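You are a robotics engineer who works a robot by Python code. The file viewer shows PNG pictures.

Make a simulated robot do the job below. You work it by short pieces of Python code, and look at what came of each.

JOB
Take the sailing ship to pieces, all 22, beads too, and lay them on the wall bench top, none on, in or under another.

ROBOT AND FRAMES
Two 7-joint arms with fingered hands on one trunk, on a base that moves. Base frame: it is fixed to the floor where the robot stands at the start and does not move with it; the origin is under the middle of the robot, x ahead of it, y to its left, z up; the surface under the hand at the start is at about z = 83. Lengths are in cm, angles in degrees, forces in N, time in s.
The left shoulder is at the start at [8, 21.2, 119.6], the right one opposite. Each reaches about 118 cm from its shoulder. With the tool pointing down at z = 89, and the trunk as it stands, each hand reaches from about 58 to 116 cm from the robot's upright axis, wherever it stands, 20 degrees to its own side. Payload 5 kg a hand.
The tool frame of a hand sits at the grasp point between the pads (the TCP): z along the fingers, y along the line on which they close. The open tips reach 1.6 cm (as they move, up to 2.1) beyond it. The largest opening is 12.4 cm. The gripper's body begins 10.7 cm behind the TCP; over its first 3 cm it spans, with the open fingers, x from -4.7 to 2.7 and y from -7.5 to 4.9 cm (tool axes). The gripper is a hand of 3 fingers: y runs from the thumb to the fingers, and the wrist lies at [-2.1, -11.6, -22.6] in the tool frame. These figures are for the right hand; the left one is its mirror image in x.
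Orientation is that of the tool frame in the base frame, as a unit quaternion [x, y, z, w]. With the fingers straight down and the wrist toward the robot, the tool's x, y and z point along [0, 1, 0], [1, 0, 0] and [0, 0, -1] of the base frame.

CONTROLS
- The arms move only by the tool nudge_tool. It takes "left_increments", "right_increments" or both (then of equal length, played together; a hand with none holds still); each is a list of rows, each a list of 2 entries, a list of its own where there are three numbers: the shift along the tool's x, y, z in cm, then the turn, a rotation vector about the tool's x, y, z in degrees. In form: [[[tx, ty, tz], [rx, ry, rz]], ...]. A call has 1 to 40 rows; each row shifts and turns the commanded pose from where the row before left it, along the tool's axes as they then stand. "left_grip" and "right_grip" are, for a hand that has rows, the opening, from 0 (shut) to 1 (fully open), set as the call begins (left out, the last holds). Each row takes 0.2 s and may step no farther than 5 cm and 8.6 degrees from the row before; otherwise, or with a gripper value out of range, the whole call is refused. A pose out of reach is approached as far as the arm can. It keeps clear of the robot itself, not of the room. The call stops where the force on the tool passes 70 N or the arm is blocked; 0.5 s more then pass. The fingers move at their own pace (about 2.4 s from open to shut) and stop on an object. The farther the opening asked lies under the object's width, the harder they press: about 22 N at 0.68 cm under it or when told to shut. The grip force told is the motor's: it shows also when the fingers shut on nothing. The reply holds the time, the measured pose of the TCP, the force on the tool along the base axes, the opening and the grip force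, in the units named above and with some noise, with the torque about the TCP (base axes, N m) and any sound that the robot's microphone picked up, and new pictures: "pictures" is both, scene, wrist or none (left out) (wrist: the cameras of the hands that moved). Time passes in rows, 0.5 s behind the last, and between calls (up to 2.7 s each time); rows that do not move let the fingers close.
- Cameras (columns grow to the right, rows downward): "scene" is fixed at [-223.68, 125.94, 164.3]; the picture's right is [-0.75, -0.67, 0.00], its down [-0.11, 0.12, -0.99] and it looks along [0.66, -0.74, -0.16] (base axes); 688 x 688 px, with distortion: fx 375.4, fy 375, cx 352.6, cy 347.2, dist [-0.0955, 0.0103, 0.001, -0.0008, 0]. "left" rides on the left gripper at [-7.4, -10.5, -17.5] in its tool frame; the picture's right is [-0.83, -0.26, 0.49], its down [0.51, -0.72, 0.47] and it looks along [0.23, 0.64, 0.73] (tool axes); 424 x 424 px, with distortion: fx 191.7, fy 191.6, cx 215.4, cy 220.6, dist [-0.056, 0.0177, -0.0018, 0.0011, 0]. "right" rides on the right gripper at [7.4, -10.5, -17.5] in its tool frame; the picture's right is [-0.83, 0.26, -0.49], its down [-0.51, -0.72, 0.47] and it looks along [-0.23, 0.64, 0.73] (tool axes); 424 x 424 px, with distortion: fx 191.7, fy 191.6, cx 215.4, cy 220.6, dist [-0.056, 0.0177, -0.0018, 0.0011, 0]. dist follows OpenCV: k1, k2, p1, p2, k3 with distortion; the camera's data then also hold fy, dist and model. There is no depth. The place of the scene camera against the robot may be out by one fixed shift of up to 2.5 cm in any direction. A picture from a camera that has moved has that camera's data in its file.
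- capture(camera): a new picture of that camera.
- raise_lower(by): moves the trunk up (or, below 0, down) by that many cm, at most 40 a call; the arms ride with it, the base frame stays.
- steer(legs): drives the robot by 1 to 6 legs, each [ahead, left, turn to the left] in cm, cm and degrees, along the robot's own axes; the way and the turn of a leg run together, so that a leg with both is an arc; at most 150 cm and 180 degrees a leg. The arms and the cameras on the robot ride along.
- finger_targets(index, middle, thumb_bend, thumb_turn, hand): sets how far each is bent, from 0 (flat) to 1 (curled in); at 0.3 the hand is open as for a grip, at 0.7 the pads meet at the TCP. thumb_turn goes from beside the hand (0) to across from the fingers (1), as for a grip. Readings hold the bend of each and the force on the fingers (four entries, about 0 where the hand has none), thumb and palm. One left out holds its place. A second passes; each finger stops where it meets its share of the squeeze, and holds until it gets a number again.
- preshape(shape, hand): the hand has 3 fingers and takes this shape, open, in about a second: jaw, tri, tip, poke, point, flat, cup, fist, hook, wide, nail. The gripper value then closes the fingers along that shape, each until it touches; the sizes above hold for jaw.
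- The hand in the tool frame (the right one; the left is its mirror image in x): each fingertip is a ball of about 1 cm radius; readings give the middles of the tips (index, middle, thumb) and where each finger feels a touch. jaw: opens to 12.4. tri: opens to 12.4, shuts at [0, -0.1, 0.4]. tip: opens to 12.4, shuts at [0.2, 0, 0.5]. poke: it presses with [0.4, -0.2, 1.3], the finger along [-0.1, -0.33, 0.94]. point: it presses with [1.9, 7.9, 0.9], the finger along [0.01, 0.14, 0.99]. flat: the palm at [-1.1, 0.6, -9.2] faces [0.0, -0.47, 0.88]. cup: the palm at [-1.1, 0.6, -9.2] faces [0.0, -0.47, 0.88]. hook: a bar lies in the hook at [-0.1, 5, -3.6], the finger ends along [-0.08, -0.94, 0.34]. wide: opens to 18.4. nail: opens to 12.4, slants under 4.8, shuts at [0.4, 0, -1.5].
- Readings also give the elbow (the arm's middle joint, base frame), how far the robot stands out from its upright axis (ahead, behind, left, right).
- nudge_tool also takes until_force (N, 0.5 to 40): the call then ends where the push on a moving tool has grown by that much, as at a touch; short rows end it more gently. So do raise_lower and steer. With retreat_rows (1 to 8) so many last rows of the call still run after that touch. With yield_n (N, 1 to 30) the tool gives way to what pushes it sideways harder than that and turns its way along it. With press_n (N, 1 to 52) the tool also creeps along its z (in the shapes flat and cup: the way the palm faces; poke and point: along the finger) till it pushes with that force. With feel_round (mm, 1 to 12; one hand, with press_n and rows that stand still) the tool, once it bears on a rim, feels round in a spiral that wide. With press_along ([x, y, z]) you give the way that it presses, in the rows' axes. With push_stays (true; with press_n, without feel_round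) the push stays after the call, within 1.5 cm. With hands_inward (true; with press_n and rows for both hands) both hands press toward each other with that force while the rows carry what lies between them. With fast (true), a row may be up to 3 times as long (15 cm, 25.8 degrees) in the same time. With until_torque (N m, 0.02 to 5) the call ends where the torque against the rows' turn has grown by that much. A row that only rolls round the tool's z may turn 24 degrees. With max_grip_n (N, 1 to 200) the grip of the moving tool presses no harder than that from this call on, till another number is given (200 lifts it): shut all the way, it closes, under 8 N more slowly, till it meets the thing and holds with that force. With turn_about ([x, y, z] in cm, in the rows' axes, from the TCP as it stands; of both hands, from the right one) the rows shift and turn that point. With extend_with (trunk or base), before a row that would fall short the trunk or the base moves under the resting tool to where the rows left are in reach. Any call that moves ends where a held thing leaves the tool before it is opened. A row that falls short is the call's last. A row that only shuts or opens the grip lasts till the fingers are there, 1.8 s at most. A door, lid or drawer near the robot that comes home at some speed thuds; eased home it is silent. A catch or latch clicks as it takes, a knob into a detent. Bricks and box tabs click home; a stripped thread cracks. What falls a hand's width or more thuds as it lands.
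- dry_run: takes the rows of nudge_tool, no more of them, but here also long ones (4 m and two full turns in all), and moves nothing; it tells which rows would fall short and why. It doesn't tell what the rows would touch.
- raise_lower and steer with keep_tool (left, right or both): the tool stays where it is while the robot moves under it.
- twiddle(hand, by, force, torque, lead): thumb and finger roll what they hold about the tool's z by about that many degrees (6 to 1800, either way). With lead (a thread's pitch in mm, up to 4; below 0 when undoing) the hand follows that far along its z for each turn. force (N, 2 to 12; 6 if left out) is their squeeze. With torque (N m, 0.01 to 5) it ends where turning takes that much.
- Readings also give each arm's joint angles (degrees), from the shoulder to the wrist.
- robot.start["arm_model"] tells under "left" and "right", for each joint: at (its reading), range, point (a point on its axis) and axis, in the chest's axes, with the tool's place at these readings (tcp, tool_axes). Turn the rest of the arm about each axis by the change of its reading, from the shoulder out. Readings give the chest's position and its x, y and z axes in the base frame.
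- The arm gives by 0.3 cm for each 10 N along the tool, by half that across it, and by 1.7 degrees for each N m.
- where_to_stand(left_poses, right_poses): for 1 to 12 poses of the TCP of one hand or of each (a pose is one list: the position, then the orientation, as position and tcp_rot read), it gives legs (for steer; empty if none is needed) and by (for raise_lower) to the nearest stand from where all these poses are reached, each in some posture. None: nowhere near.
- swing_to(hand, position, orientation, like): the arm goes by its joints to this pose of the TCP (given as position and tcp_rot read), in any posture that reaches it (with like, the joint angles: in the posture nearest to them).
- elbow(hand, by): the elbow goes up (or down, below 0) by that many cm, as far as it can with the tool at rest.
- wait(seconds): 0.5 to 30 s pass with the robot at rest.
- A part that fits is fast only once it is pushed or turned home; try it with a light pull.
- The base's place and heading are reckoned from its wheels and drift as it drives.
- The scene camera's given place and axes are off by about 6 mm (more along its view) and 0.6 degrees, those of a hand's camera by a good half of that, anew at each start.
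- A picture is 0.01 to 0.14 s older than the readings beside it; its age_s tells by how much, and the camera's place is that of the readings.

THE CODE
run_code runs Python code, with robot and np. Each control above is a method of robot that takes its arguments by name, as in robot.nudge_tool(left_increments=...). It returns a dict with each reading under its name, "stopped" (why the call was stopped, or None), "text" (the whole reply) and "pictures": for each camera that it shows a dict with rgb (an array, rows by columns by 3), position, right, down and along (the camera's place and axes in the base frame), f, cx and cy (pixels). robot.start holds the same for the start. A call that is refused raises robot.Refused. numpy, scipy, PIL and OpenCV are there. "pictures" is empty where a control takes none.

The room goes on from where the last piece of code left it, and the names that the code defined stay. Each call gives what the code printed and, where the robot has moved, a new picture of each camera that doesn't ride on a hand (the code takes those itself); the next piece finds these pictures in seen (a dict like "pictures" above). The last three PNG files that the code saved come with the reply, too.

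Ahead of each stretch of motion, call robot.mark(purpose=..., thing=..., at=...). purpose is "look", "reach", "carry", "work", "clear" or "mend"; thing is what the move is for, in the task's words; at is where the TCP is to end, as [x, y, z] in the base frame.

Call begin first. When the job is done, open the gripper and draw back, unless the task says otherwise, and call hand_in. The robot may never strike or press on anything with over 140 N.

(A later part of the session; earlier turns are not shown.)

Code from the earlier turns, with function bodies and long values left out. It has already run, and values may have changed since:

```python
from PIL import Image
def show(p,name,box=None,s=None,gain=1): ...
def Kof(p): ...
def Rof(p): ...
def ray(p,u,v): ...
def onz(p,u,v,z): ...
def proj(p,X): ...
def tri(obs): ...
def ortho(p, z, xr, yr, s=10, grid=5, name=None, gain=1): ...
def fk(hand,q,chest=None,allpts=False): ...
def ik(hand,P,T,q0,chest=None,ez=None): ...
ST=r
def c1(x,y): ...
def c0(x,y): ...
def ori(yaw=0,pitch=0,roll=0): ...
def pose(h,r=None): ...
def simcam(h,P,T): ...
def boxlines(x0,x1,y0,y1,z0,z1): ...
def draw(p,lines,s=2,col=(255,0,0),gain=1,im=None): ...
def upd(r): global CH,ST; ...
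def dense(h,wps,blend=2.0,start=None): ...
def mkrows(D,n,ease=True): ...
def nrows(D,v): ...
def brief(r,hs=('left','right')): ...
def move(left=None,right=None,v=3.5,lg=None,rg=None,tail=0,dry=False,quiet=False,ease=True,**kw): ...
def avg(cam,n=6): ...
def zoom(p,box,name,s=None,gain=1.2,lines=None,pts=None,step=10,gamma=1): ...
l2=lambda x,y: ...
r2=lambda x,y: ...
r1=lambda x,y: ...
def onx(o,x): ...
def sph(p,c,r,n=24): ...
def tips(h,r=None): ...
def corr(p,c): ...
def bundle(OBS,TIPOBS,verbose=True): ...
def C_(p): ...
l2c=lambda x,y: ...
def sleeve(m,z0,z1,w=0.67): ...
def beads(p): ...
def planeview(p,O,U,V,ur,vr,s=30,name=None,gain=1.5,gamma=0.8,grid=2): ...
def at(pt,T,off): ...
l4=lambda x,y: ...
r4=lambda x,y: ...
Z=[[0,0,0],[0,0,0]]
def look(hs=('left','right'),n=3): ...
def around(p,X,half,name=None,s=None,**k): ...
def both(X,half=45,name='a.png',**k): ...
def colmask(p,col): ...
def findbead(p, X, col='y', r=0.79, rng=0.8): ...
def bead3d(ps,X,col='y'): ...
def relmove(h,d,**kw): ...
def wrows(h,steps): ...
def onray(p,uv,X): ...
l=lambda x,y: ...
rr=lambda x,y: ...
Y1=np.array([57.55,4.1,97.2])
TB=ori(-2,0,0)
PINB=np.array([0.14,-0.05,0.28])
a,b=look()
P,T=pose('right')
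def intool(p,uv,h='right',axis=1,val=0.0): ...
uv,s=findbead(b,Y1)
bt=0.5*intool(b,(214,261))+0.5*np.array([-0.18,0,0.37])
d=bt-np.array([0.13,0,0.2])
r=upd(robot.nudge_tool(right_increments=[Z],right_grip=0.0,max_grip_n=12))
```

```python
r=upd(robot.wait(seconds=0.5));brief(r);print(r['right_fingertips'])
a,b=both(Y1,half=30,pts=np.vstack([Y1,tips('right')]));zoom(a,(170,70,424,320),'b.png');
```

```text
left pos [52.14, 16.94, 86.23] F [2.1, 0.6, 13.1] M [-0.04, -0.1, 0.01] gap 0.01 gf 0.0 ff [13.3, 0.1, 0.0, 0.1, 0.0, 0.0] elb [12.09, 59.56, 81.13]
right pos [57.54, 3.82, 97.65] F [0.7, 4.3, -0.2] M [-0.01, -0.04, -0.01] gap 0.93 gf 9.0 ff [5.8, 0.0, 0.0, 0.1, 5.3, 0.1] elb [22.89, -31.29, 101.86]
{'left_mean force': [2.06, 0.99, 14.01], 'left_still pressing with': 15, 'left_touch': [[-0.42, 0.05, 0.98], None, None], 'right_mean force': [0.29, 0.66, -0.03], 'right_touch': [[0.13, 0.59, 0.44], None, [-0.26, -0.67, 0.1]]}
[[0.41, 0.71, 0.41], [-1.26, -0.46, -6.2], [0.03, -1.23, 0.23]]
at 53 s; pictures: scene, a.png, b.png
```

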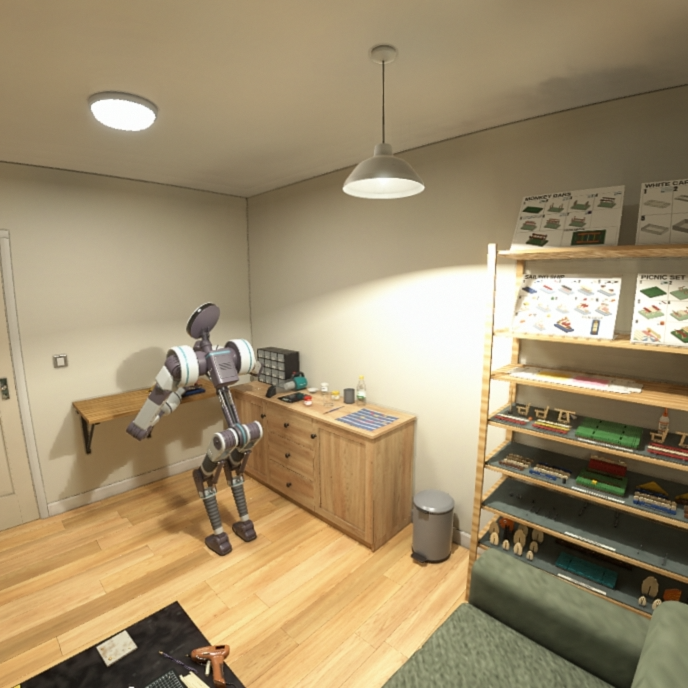

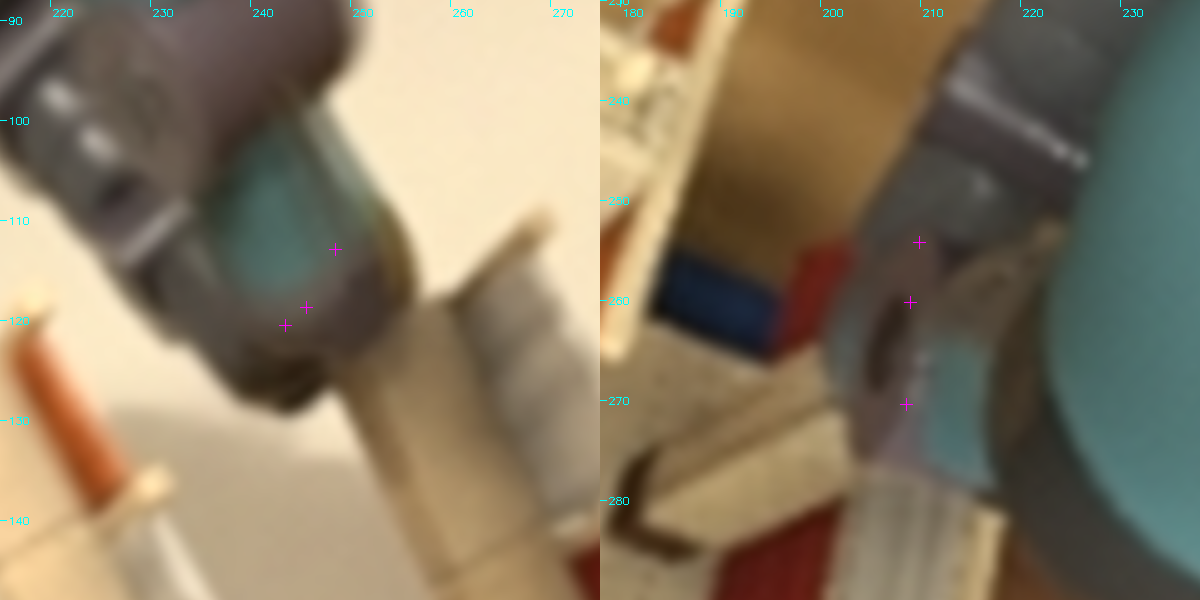

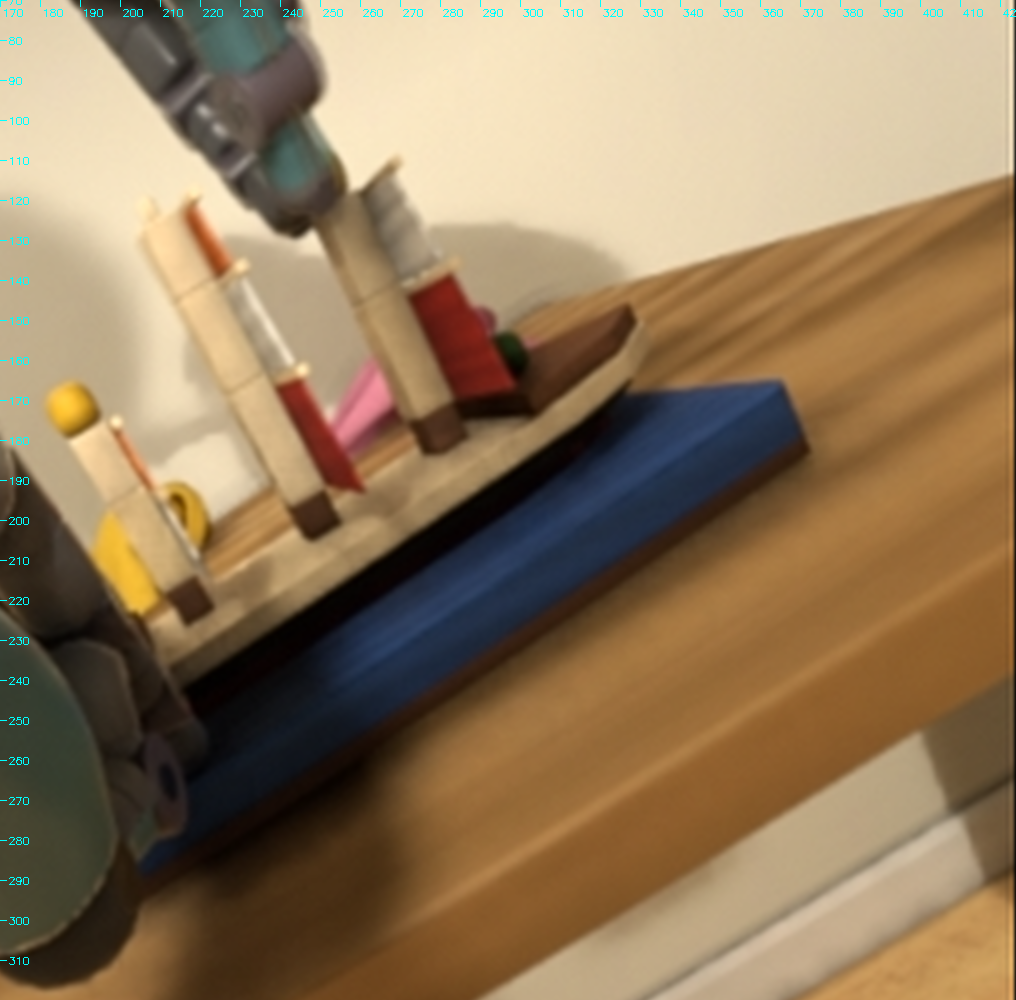

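```python
robot.mark(purpose="mend",thing="yellow bead of the fore mast",at=ST['right_position'])
r=upd(robot.nudge_tool(right_increments=[Z],right_grip=0.26));brief(r);print(r['right_fingertips'])
a,b=both(Y1,half=30,pts=np.vstack([Y1,tips('right')]));zoom(a,(170,70,424,320),'b.png');
uv,s=findbead(b,Y1);print(uv,s,intool(b,uv),onz(b,*uv,97.2))
```

```text
left pos [52.11, 16.69, 86.27] F [4.8, -3.6, 15.8] M [-0.06, -0.11, -0.01] gap 0.01 gf 0.0 ff [16.1, 0.1, 0.0, 0.0, 0.0, 0.0] elb [11.87, 59.35, 81.04]
right pos [57.44, 3.83, 97.61] F [-0.6, 0.5, 0.1] M [0.01, -0.05, 0.02] gap 3.15 gf 0.1 ff [0.1, 0.1, 0.0, 0.0, 0.0, 0.0] elb [22.89, -31.29, 101.86]
{'left_mean force': [3.56, -3.1, 15.68], 'left_still pressing with': 15, 'left_touch': [[-0.4, 0.03, 1.06], None, None], 'right_mean force': [-0.89, 1.11, 0.3], "right joints allow a turn about the tool's z of": [110.0, -220.0]}
[[0.15, 2.56, 0.51], [-1.2, -0.38, -5.7], [-0.06, -2.72, 0.29]]
[217.68 264.4 ] 1.2838344503092487 [-0.87  0.    0.09] [57.58  2.83 97.2 ]
at 55 s; pictures: scene, a.png, b.png
```

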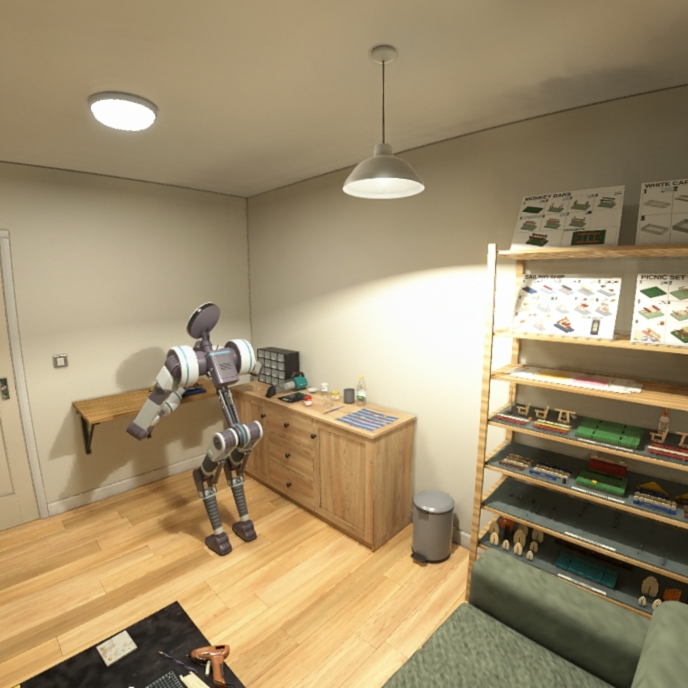

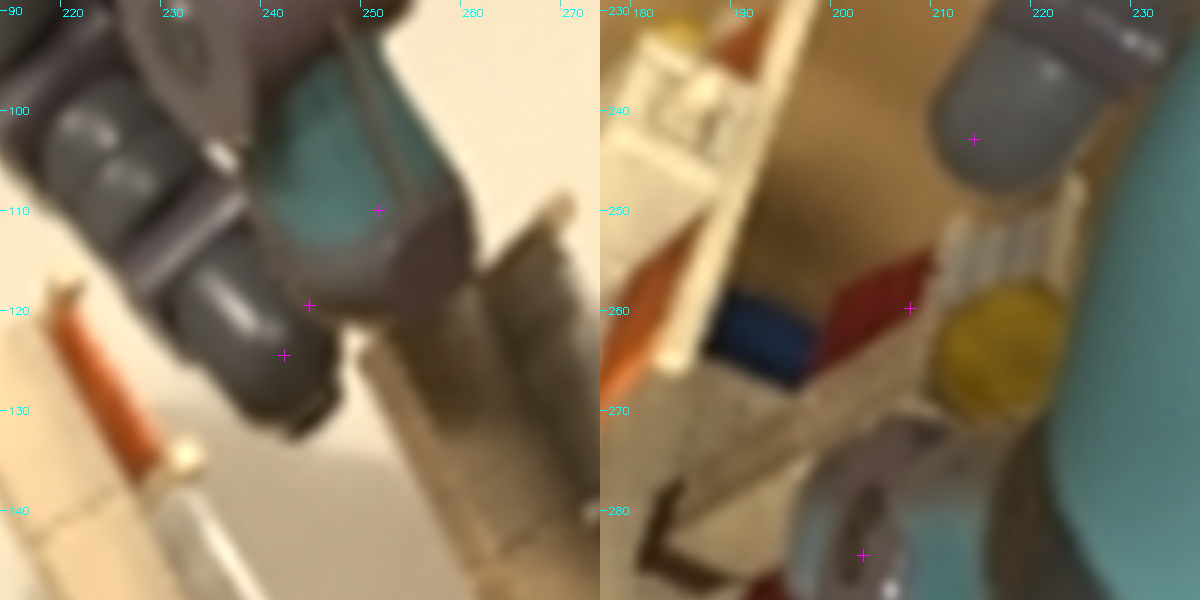

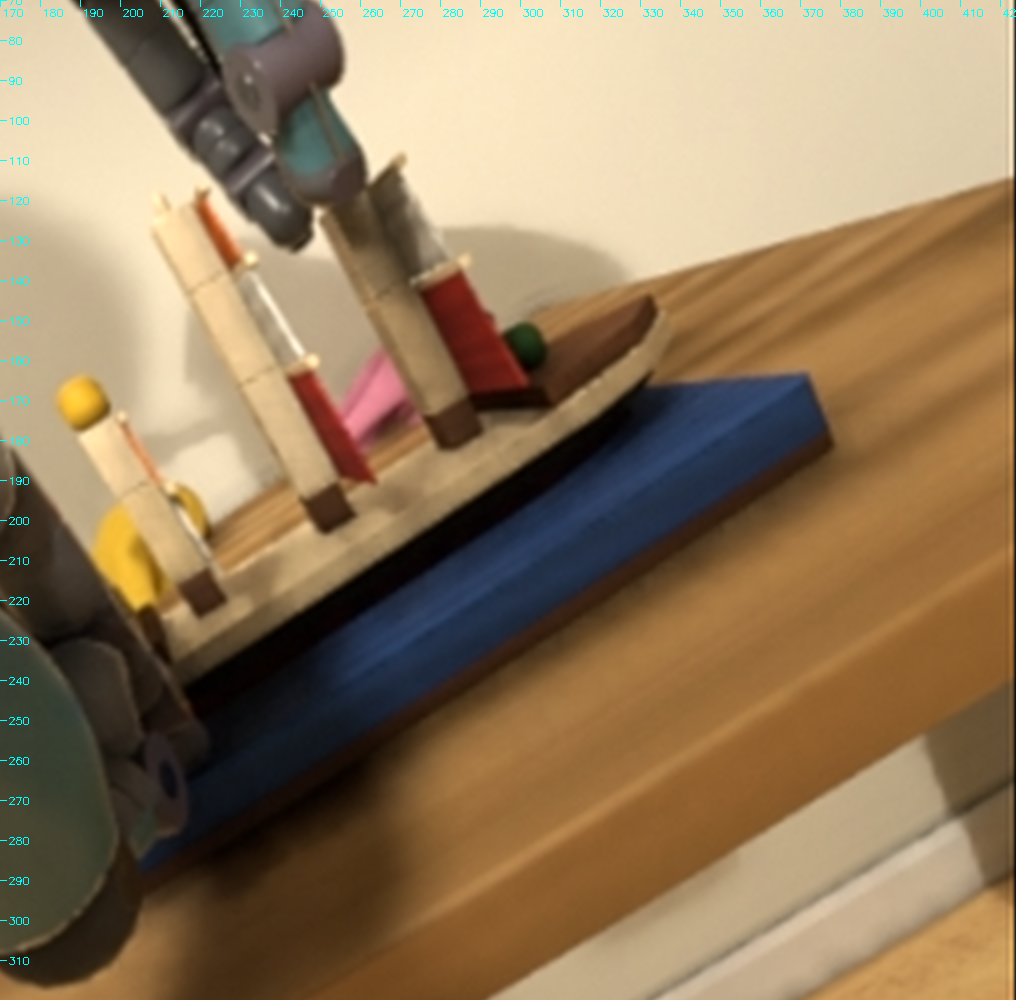

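```python
Y1=onz(b,*uv,97.2)
robot.mark(purpose="reach",thing="yellow bead of the fore mast",at=list(map(float,at(Y1,TB,[0.14,0,0.3])[0])))
P,T=pose('right');d=T.T@(Y1-P)-np.array([0.14,-0.05,0.3]);print(d)
r=upd(robot.nudge_tool(right_increments=[[list(map(float,d*0.6)),[0,0,0]],[list(map(float,d*0.4)),[0,0,0]]]));brief(r,['right']);print(r['right_fingertips'])
a,b=both(Y1,half=30,pts=np.vstack([Y1,tips('right')]))
P,T=pose('right');uv,s=findbead(b,Y1);print(uv,s,intool(b,uv),T.T@(onz(b,*uv,97.2)-P))
```

```text
[-1.14  0.22  0.1 ]
right pos [57.76, 2.66, 97.38] F [-1.1, 2.5, 1.1] M [0.04, -0.01, -0.02] gap 3.16 gf 0.1 ff [1.5, 0.0, 0.0, 0.1, 1.3, 0.0] elb [22.0, -32.11, 102.08]
{'left_still pressing with': 15, 'left_touch': [[-0.41, 0.05, 1.02], None, None], 'right_touch': [[-0.61, 2.7, 1.45], None, [-0.65, -3.12, 1.31]], "right joints allow a turn about the tool's z of": [110.0, -220.0]}
[[0.15, 2.56, 0.51], [-1.2, -0.38, -5.7], [0.06, -2.73, 0.42]]
[213.13 262.22] 1.6631535418892176 [-0.37  0.    0.45] [-0.26 -0.15  0.18]
at 56 s; pictures: scene, a.png
```

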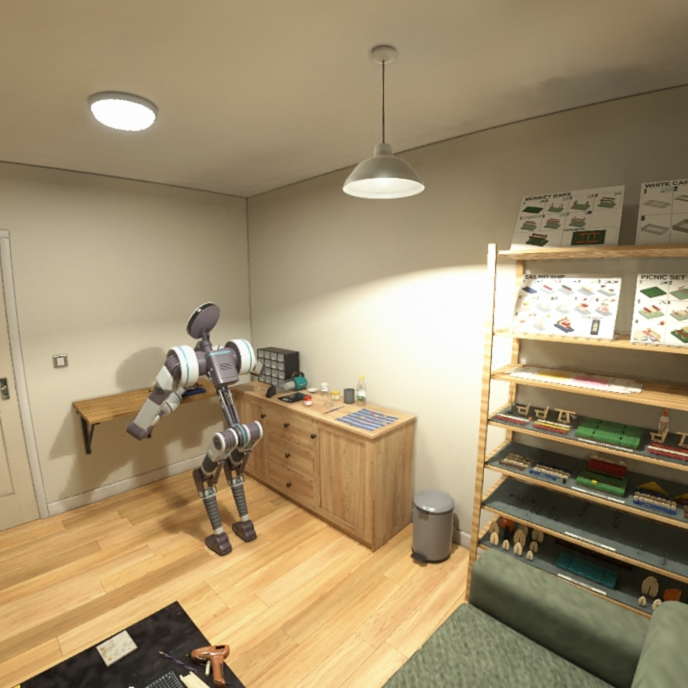

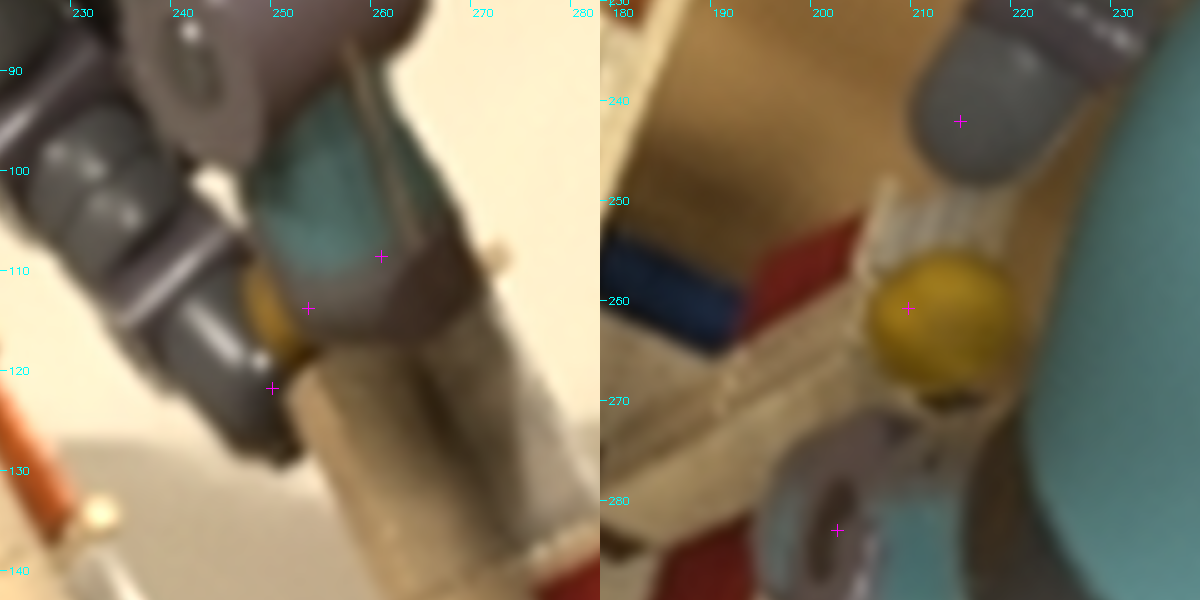

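```python
TS=ori(93,0,25);PINS=np.array([0.12,0,0.4])
M2=np.array([57.1,8.2,0])
P,T=pose('right')
RW=[(P+[0,0.2,3.2],None,1.0),at(M2+[0,-1,102.3],ori(70,0,15),PINS),at(M2+[0,0,101.5],TS,PINS)]
r=move(right=RW,dry=True)
if 'every row is in reach' in r['text']:
    robot.mark(purpose="reach",thing="orange top sail of the main mast",at=[57.3,8.2,98.0])
    move(right=RW,v=3.5);print(ST['right_fingertips'])
    L7=avg('left');R7=avg('right');a,b=C_(L7),C_(R7)
    zoom(a,(160,60,400,280),'a.png',pts=tips('right'));zoom(b,(130,200,270,380),'b.png',pts=tips('right'));
```

```text
17 every row is in reach
right fingertips at the last pose, as now bent (base frame): [[56.8, 10.7, 101.4], [60.8, 7.8, 106.5], [57.1, 5.4, 101.5]]
right pos [57.21, 8.05, 101.78] F [0.0, 0.5, 0.2] M [0.01, 0.0, -0.02] gap 3.22 gf 0.0 ff [0.0, 0.1, 0.0, 0.1, 0.0, 0.0] elb [31.62, -21.38, 107.2]
{'left_still pressing with': 15, 'left_touch': [[-0.38, -0.04, 1.01], None, None], "right joints allow a turn about the tool's z of": [210.0, -40.0]}
[[0.15, 2.56, 0.51], [-1.2, -0.38, -5.7], [-0.01, -2.67, 0.31]]
at 60 s; pictures: scene, a.png, b.png
```

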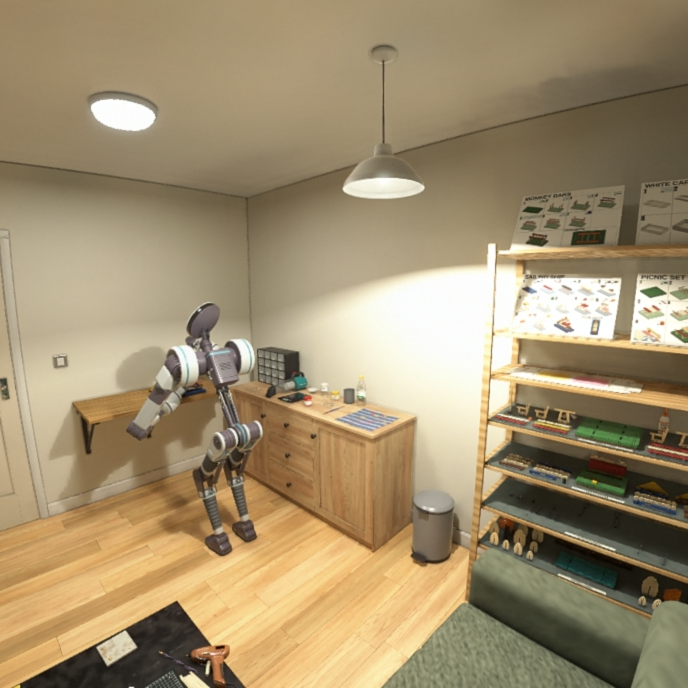

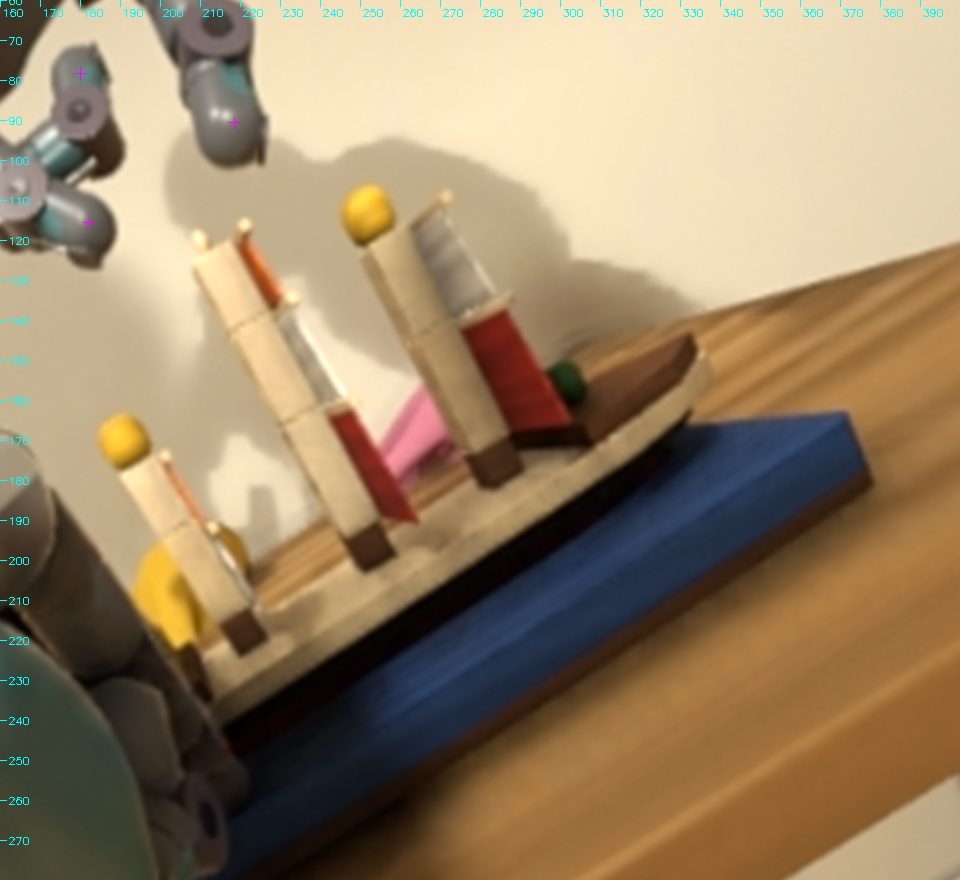

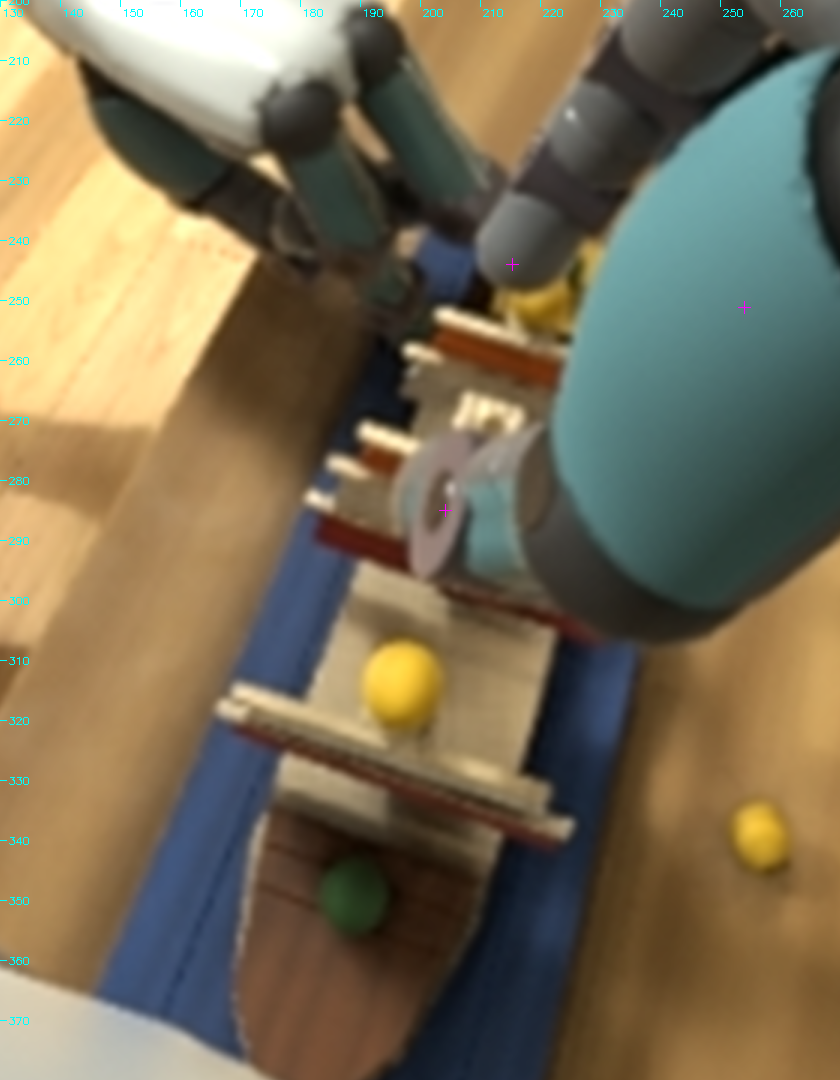

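```python
l=lambda x,y:(a,160+x/4,60+y/4); rr=lambda x,y:(b,130+x/6,200+y/6)
for k,o in dict(y1=[l(369,214),rr(403,685)],g1=[l(564,383),rr(354,894)],top2=[l(198,234),rr(492,408)],yard2=[l(245,227),rr(362,431)],yard3=[l(166,456),rr(440,315)]).items(): print(k,tri(o))
print('y3',onx(l(125,440),56.9),'fallen',onz(b,*rr(761,836)[1:],84.2))
```

```text
y1 (array([57.21,  3.36, 97.26]), [array([-0.8,  0.4]), array([-0.6,  0.8])])
g1 (array([57.2 ,  0.46, 89.58]), [array([-0.9,  0.5]), array([-0.7,  0.7])])
top2 (array([57.19,  8.15, 99.58]), [array([-1.6,  0.2]), array([-0.6,  1.5])])
yard2 (array([54.77,  7.35, 98.51]), [array([-0.9,  0.2]), array([-0.4,  0.7])])
yard3 (array([54.7 , 12.56, 94.65]), [array([-1.2,  0.1]), array([-0.3,  0.9])])
y3 [56.9  13.19 95.7 ] fallen [67.23  5.88 84.2 ]
at 60 s; pictures: none, as the robot has not moved
```

```python
TS=ori(90,0,25)
G=np.array([57.2,8.17,97.65])
robot.mark(purpose="reach",thing="orange top sail of the main mast",at=list(map(float,at(G,TS,PINS)[0])))
r=move(right=[at(G,TS,PINS)],v=1.5,until_force=4)
def grip(h,n,val=0.0,rows=1):
    r=upd(robot.nudge_tool(**{h+'_increments':[Z]*rows,h+'_grip':val},max_grip_n=n));brief(r,[h]);print(r[h+'_fingertips']);return r
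grip('right',7)
both(G,half=35,pts=np.vstack([G]));
```

```text
right pos [57.66, 8.26, 97.95] F [-0.1, 0.1, 0.0] M [0.01, -0.01, 0.01] gap 3.22 gf 0.1 ff [0.1, 0.1, 0.0, 0.0, 0.0, 0.0] elb [30.99, -22.06, 105.3]
{'left_still pressing with': 15, 'left_touch': [[-0.42, 0.1, 1.01], None, None], "right joints allow a turn about the tool's z of": [210.0, -40.0]}
right pos [57.69, 8.26, 97.94] F [0.2, 0.6, 0.0] M [-0.01, 0.05, -0.01] gap 0.77 gf 7.5 ff [5.1, 0.0, 0.0, 0.0, 5.2, 0.0] elb [30.99, -22.06, 105.3]
{'left_mean force': [1.63, -1.46, 15.14], 'left_still pressing with': 15, 'left_touch': [[-0.42, 0.03, 1.01], None, None], 'right_mean force': [0.0, 0.08, -0.15], 'right_touch': [[0.2, 0.43, 0.49], None, [0.11, -0.89, 0.25]], "right joints allow a turn about the tool's z of": [210.0, -40.0]}
[[0.31, 1.09, 0.47], [-1.17, -0.52, -6.28], [-0.04, -1.64, 0.25]]
at 64 s; pictures: scene, a.png
```

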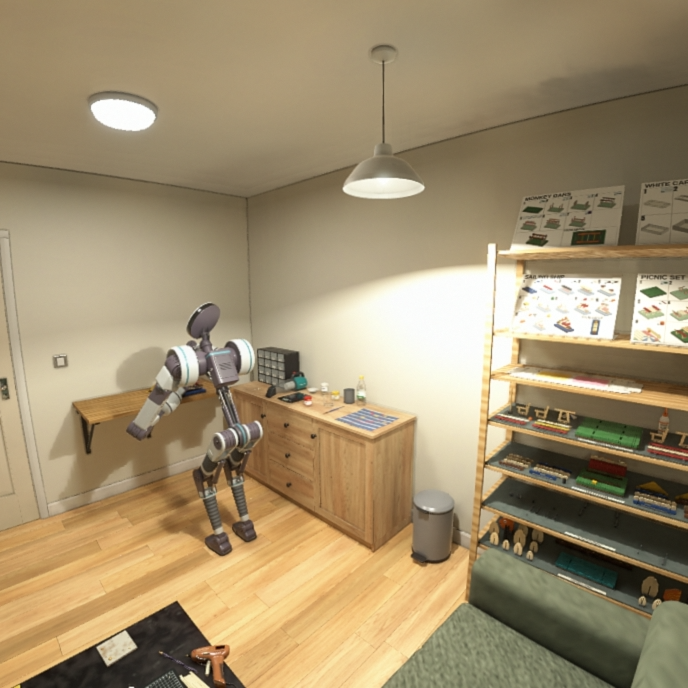

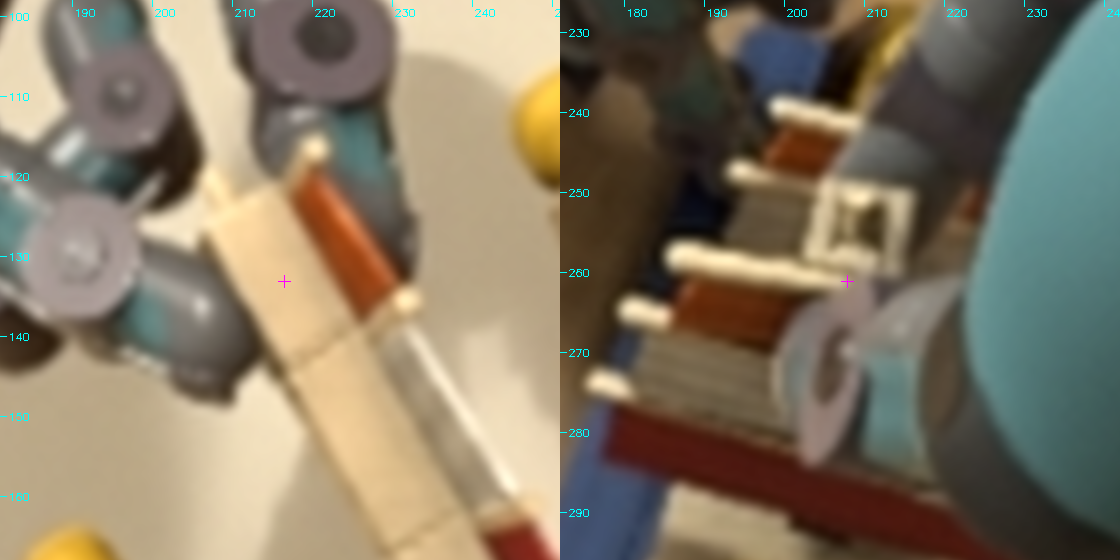

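```python
robot.mark(purpose="carry",thing="orange top sail of the main mast",at=[51,-18,85])
P,T=pose('right')
r=move(right=[(P+[0,0,4.2],None)],v=1.2,until_force=5)
r=upd(robot.elbow(hand='right',by=9));brief(r,['right'])
both(G+[0,0,3],half=40);
TP=ori(80,0,25)
RW=[at([54,-8,101],ori(85,0,25),PINS),at([51,-18,92],TP,PINS)+(4,),at([51,-18,85.6],TP,PINS)]
r=move(right=RW,dry=True)
```

```text
right pos [57.51, 8.24, 102.05] F [0.4, 0.4, -0.6] M [0.0, 0.0, 0.0] gap 0.75 gf 7.5 ff [5.5, 0.0, 0.0, 0.0, 5.7, 0.0] elb [31.66, -21.75, 107.06]
{'left_still pressing with': 15, 'left_touch': [[-0.36, -0.03, 1.02], None, None], 'right_touch': [[0.22, 0.61, 0.46], None, [0.06, -0.86, 0.31]], "right joints allow a turn about the tool's z of": [200.0, -40.0]}
right pos [57.49, 8.25, 102.05] F [0.0, -0.1, 0.5] M [0.04, 0.03, 0.02] gap 0.75 gf 6.6 ff [5.5, 0.0, 0.1, 0.0, 5.6, 0.0] elb [31.21, -25.46, 115.69]
{'left_still pressing with': 15, 'left_touch': [[-0.46, -0.07, 1.01], None, None], 'right_touch': [[0.17, 0.68, 0.48], None, [0.07, -0.92, 0.27]]}
13 every row is in reach
right fingertips at the last pose, as now bent (base frame): [[51.0, -16.9, 85.7], [55.3, -19.1, 92.0], [50.9, -19.5, 85.8]]
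at 67 s; pictures: scene, a.png
```

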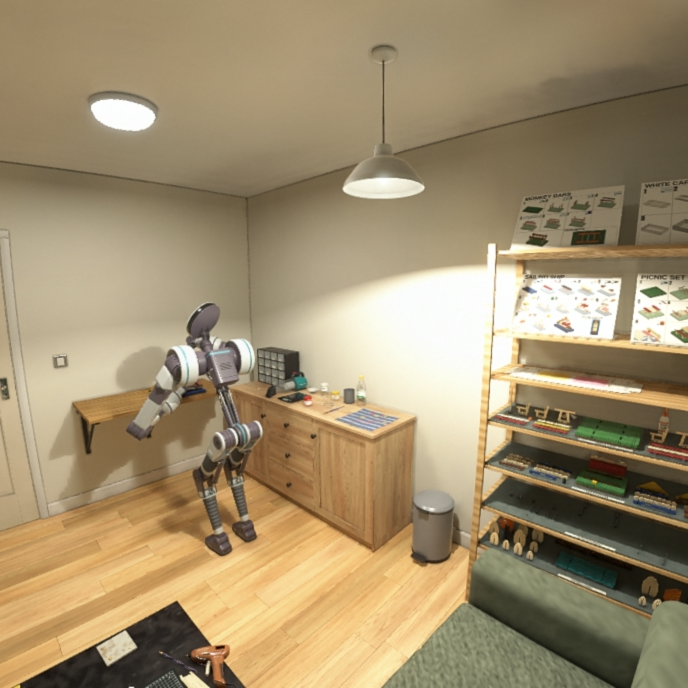

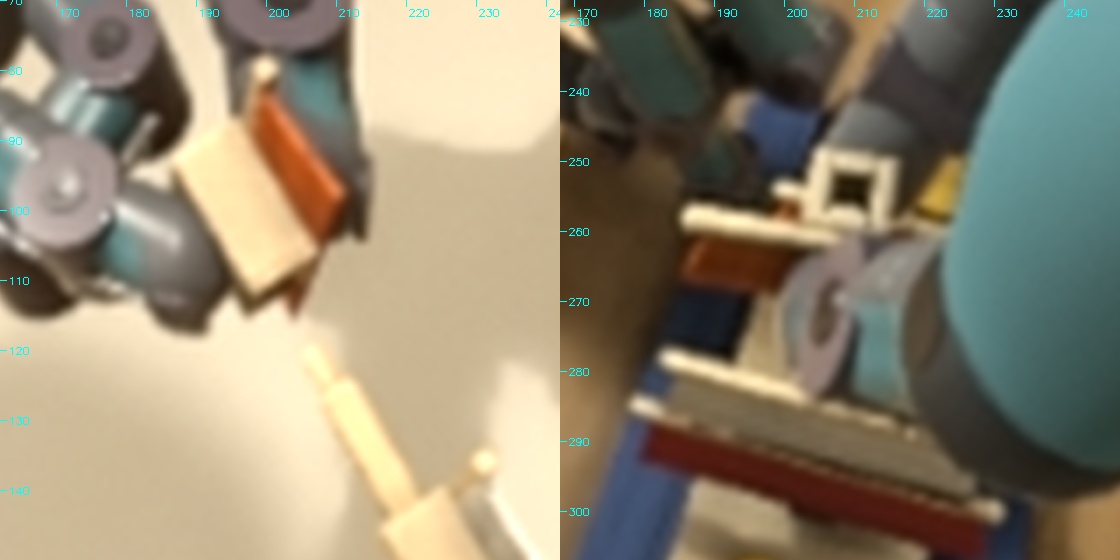

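```python
r=move(right=RW,v=3.5)
P,T=pose('right')
r=move(right=[(P+[0,0,-1.5],None)],v=0.3,ease=False,until_force=1.8);print(tips('right'))
b,=look(['right']);zoom(b,(130,190,280,340),'a.png');
```

```text
right pos [51.29, -17.92, 85.98] F [0.5, 0.0, -0.3] M [0.04, 0.05, 0.01] gap 0.75 gf 6.8 ff [5.4, 0.0, 0.0, 0.0, 5.7, 0.1] elb [17.55, -39.28, 110.28]
{'left_still pressing with': 15, 'left_touch': [[-0.4, -0.03, 0.96], None, None], 'right_touch': [[0.12, 0.62, 0.44], None, [0.08, -0.91, 0.29]], "right joints allow a turn about the tool's z of": [240.0, -80.0]}
STOPPED: stopped in row 8 (right hand): the force on the tool changed by as much as was asked; the commanded pose now lies on the row's line, as far along as the tool got
right pos [51.44, -18.02, 84.81] F [0.0, -0.2, 1.5] M [-0.07, -0.02, -0.02] gap 0.76 gf 7.5 ff [5.6, 0.0, 0.0, 0.0, 6.6, 0.0] elb [17.49, -39.08, 109.95]
{'left_still pressing with': 15, 'left_touch': [[-0.38, -0.01, 0.92], None, None], 'right_touch': [[0.21, 0.55, 0.47], None, [0.0, -0.87, 0.5]], "right joints allow a turn about the tool's z of": [240.0, -80.0], 'stopped in row 8 (right hand)': "the force on the tool changed by as much as was asked; the commanded pose now lies on the row's line, as far along as the tool got"}
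[[ 51.16 -16.86  84.52]
 [ 55.38 -18.93  90.7 ]
 [ 51.04 -19.45  84.54]]
at 73 s; pictures: scene, a.png
```

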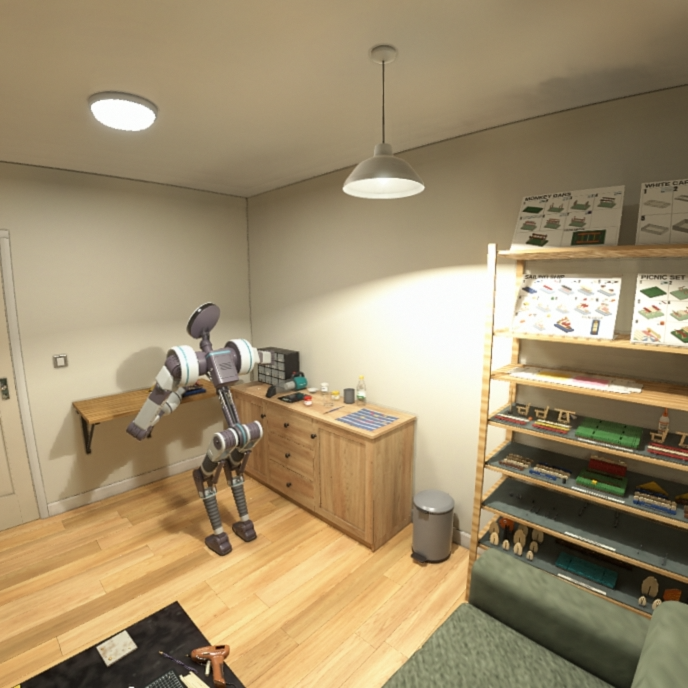

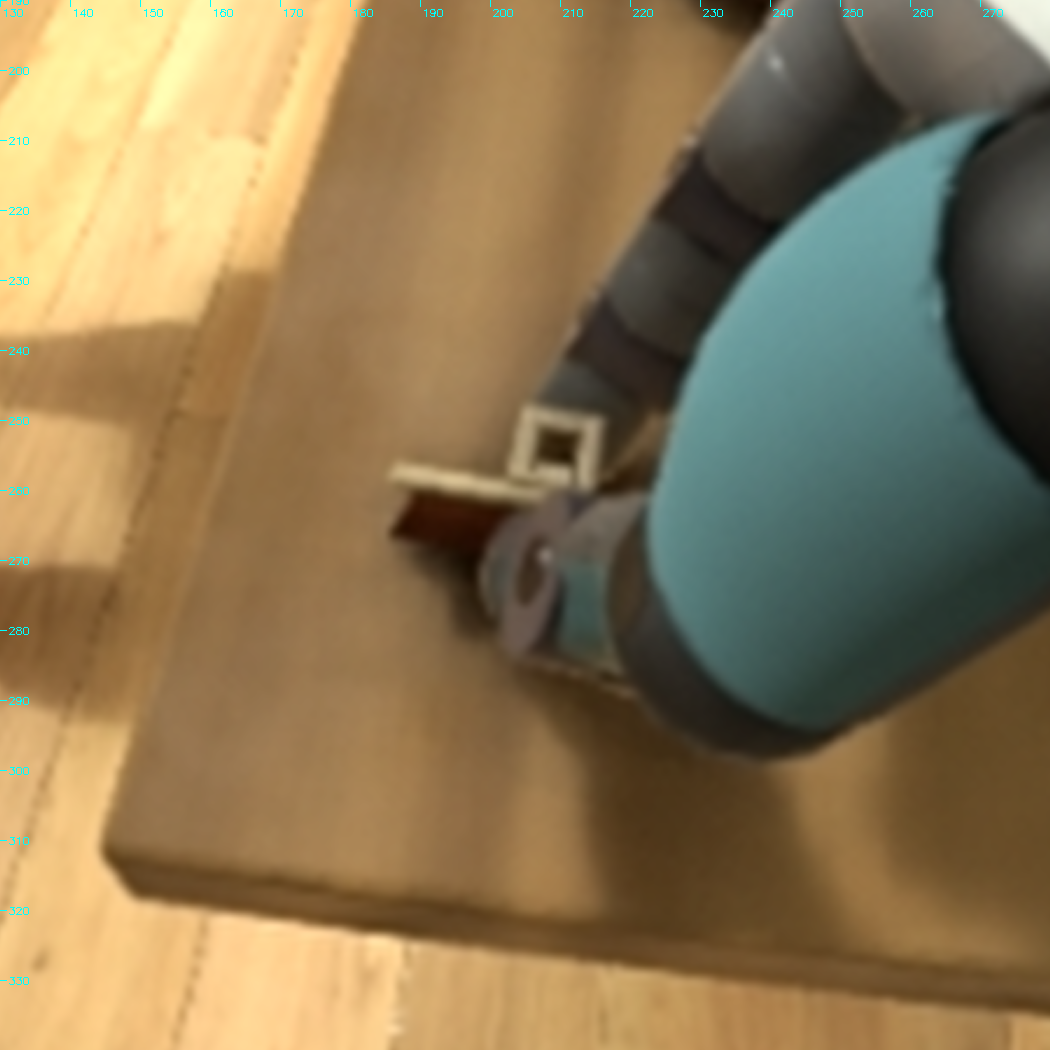

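```python
BZ=83.35
def release(h,val=0.26):
    r=upd(robot.nudge_tool(**{h+'_increments':[Z],h+'_grip':val}));
    if r['stopped']: print(r['stopped'])
    return r
robot.mark(purpose="clear",thing="orange top sail of the main mast",at=[51.4,-18,90])
release('right')
Y1=np.array([57.2,3.4,97.22]);TB=ori(90,0,8);PINB=np.array([0.14,-0.05,0.15])
P,T=pose('right')
robot.mark(purpose="reach",thing="yellow bead of the fore mast",at=list(map(float,at(Y1,TB,PINB)[0])))
RW=[(P+[0,0,9],None,3),at([56,-3,103],ori(88,0,12),PINB)+(3,),at(Y1+[0,0,3],TB,PINB)]
r=move(right=RW,v=3.8)
a,b=look()
Image.fromarray(np.hstack([around(q,Y1,30,s=10,pts=np.vstack([Y1,tips('right')])) for q in (a,b)])).save('a.png')
zoom(a,(160,60,424,300),'b.png');
Y=bead3d([a,b],Y1)
```

```text
right pos [57.28, 3.47, 100.4] F [-0.4, -0.9, 0.7] M [0.01, 0.02, 0.0] gap 3.12 gf 0.1 ff [0.0, 0.0, 0.0, 0.0, 0.0, 0.0] elb [26.06, -32.32, 114.94]
{'left_still pressing with': 15, 'left_touch': [[-0.38, 0.02, 0.93], None, None], "right joints allow a turn about the tool's z of": [230.0, -120.0]}
bead [57.07  3.63 97.25] shift [-0.13  0.23  0.03] [array([-0.8,  0.1]), array([-0.5,  0.6])] [np.float64(2.07), np.float64(1.54)]
at 77 s; pictures: scene, a.png, b.png
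```

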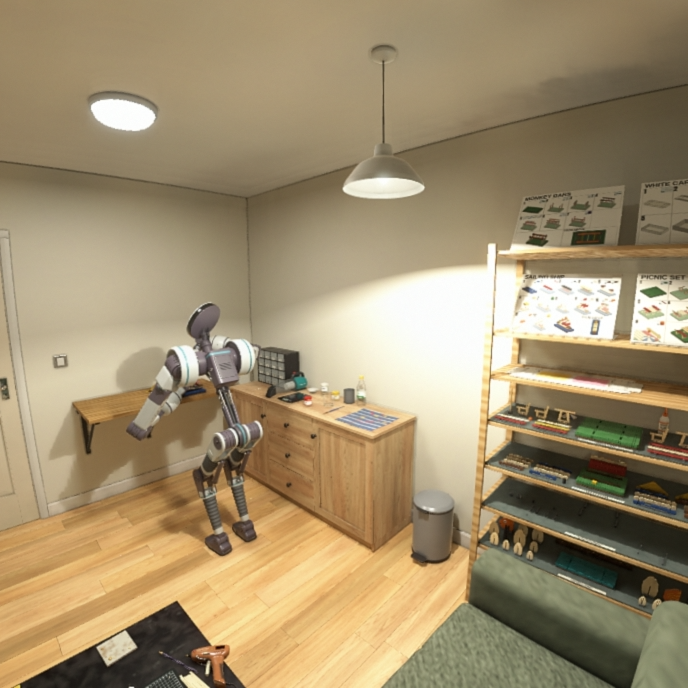

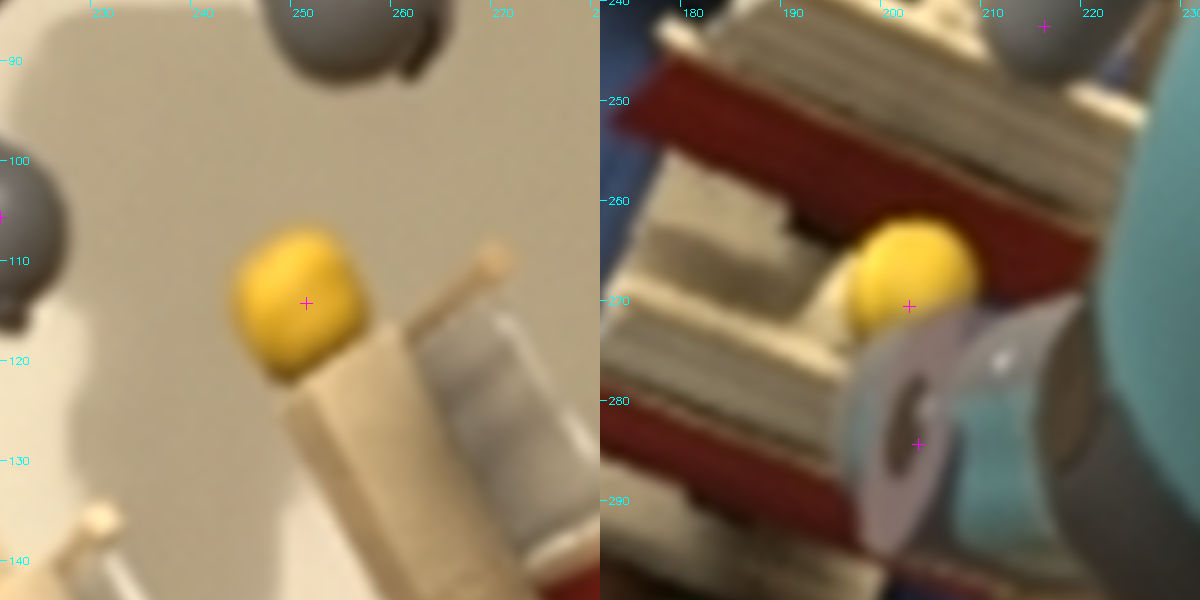

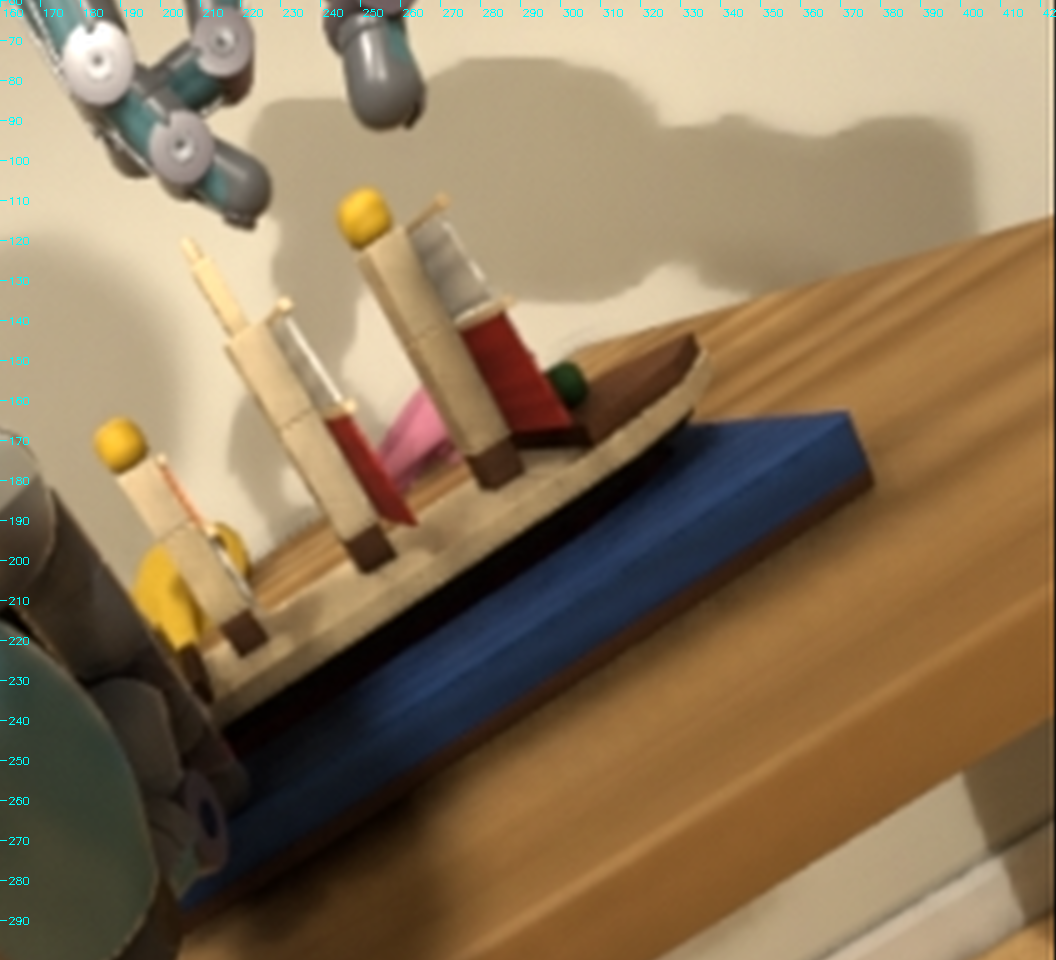

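```python
Y1=onz(b,203.2,268.6,97.25);print(Y1);Y1=0.6*Y1+0.4*Y
PINB=np.array([0.15,-0.05,0.12])
r=move(right=[at(Y1,TB,PINB)],v=1.2)
a,b=look()
Image.fromarray(np.hstack([around(q,Y1,30,s=10,pts=np.vstack([Y1,tips('right')])) for q in (a,b)])).save('a.png')
P,T=pose('right');Y=bead3d([a,b],Y1);uv,s=findbead(b,Y1);print(T.T@(Y-P),T.T@(onray(b,uv,Y)-P),r['right_fingertips'])
```

```text
[57.16  3.64 97.25]
right pos [57.33, 3.71, 97.23] F [0.1, 0.0, 0.1] M [-0.02, 0.01, 0.03] gap 3.11 gf 0.2 ff [0.0, 0.0, 0.1, 0.1, 0.1, 0.0] elb [25.91, -32.17, 113.34]
{'left_still pressing with': 15, 'left_touch': [[-0.41, -0.03, 1.02], None, None], "right joints allow a turn about the tool's z of": [230.0, -120.0]}
bead [57.06  3.72 97.2 ] shift [-0.06  0.09 -0.05] [array([-0.4,  0. ]), array([-0.3,  0.4])] [np.float64(2.0), np.float64(1.82)]
[0.26 0.01 0.07] [0.25 0.06 0.04] [[0.09, 2.51, 0.56], [-1.33, -0.37, -5.67], [0.02, -2.71, 0.4]]
at 79 s; pictures: scene, a.png
```

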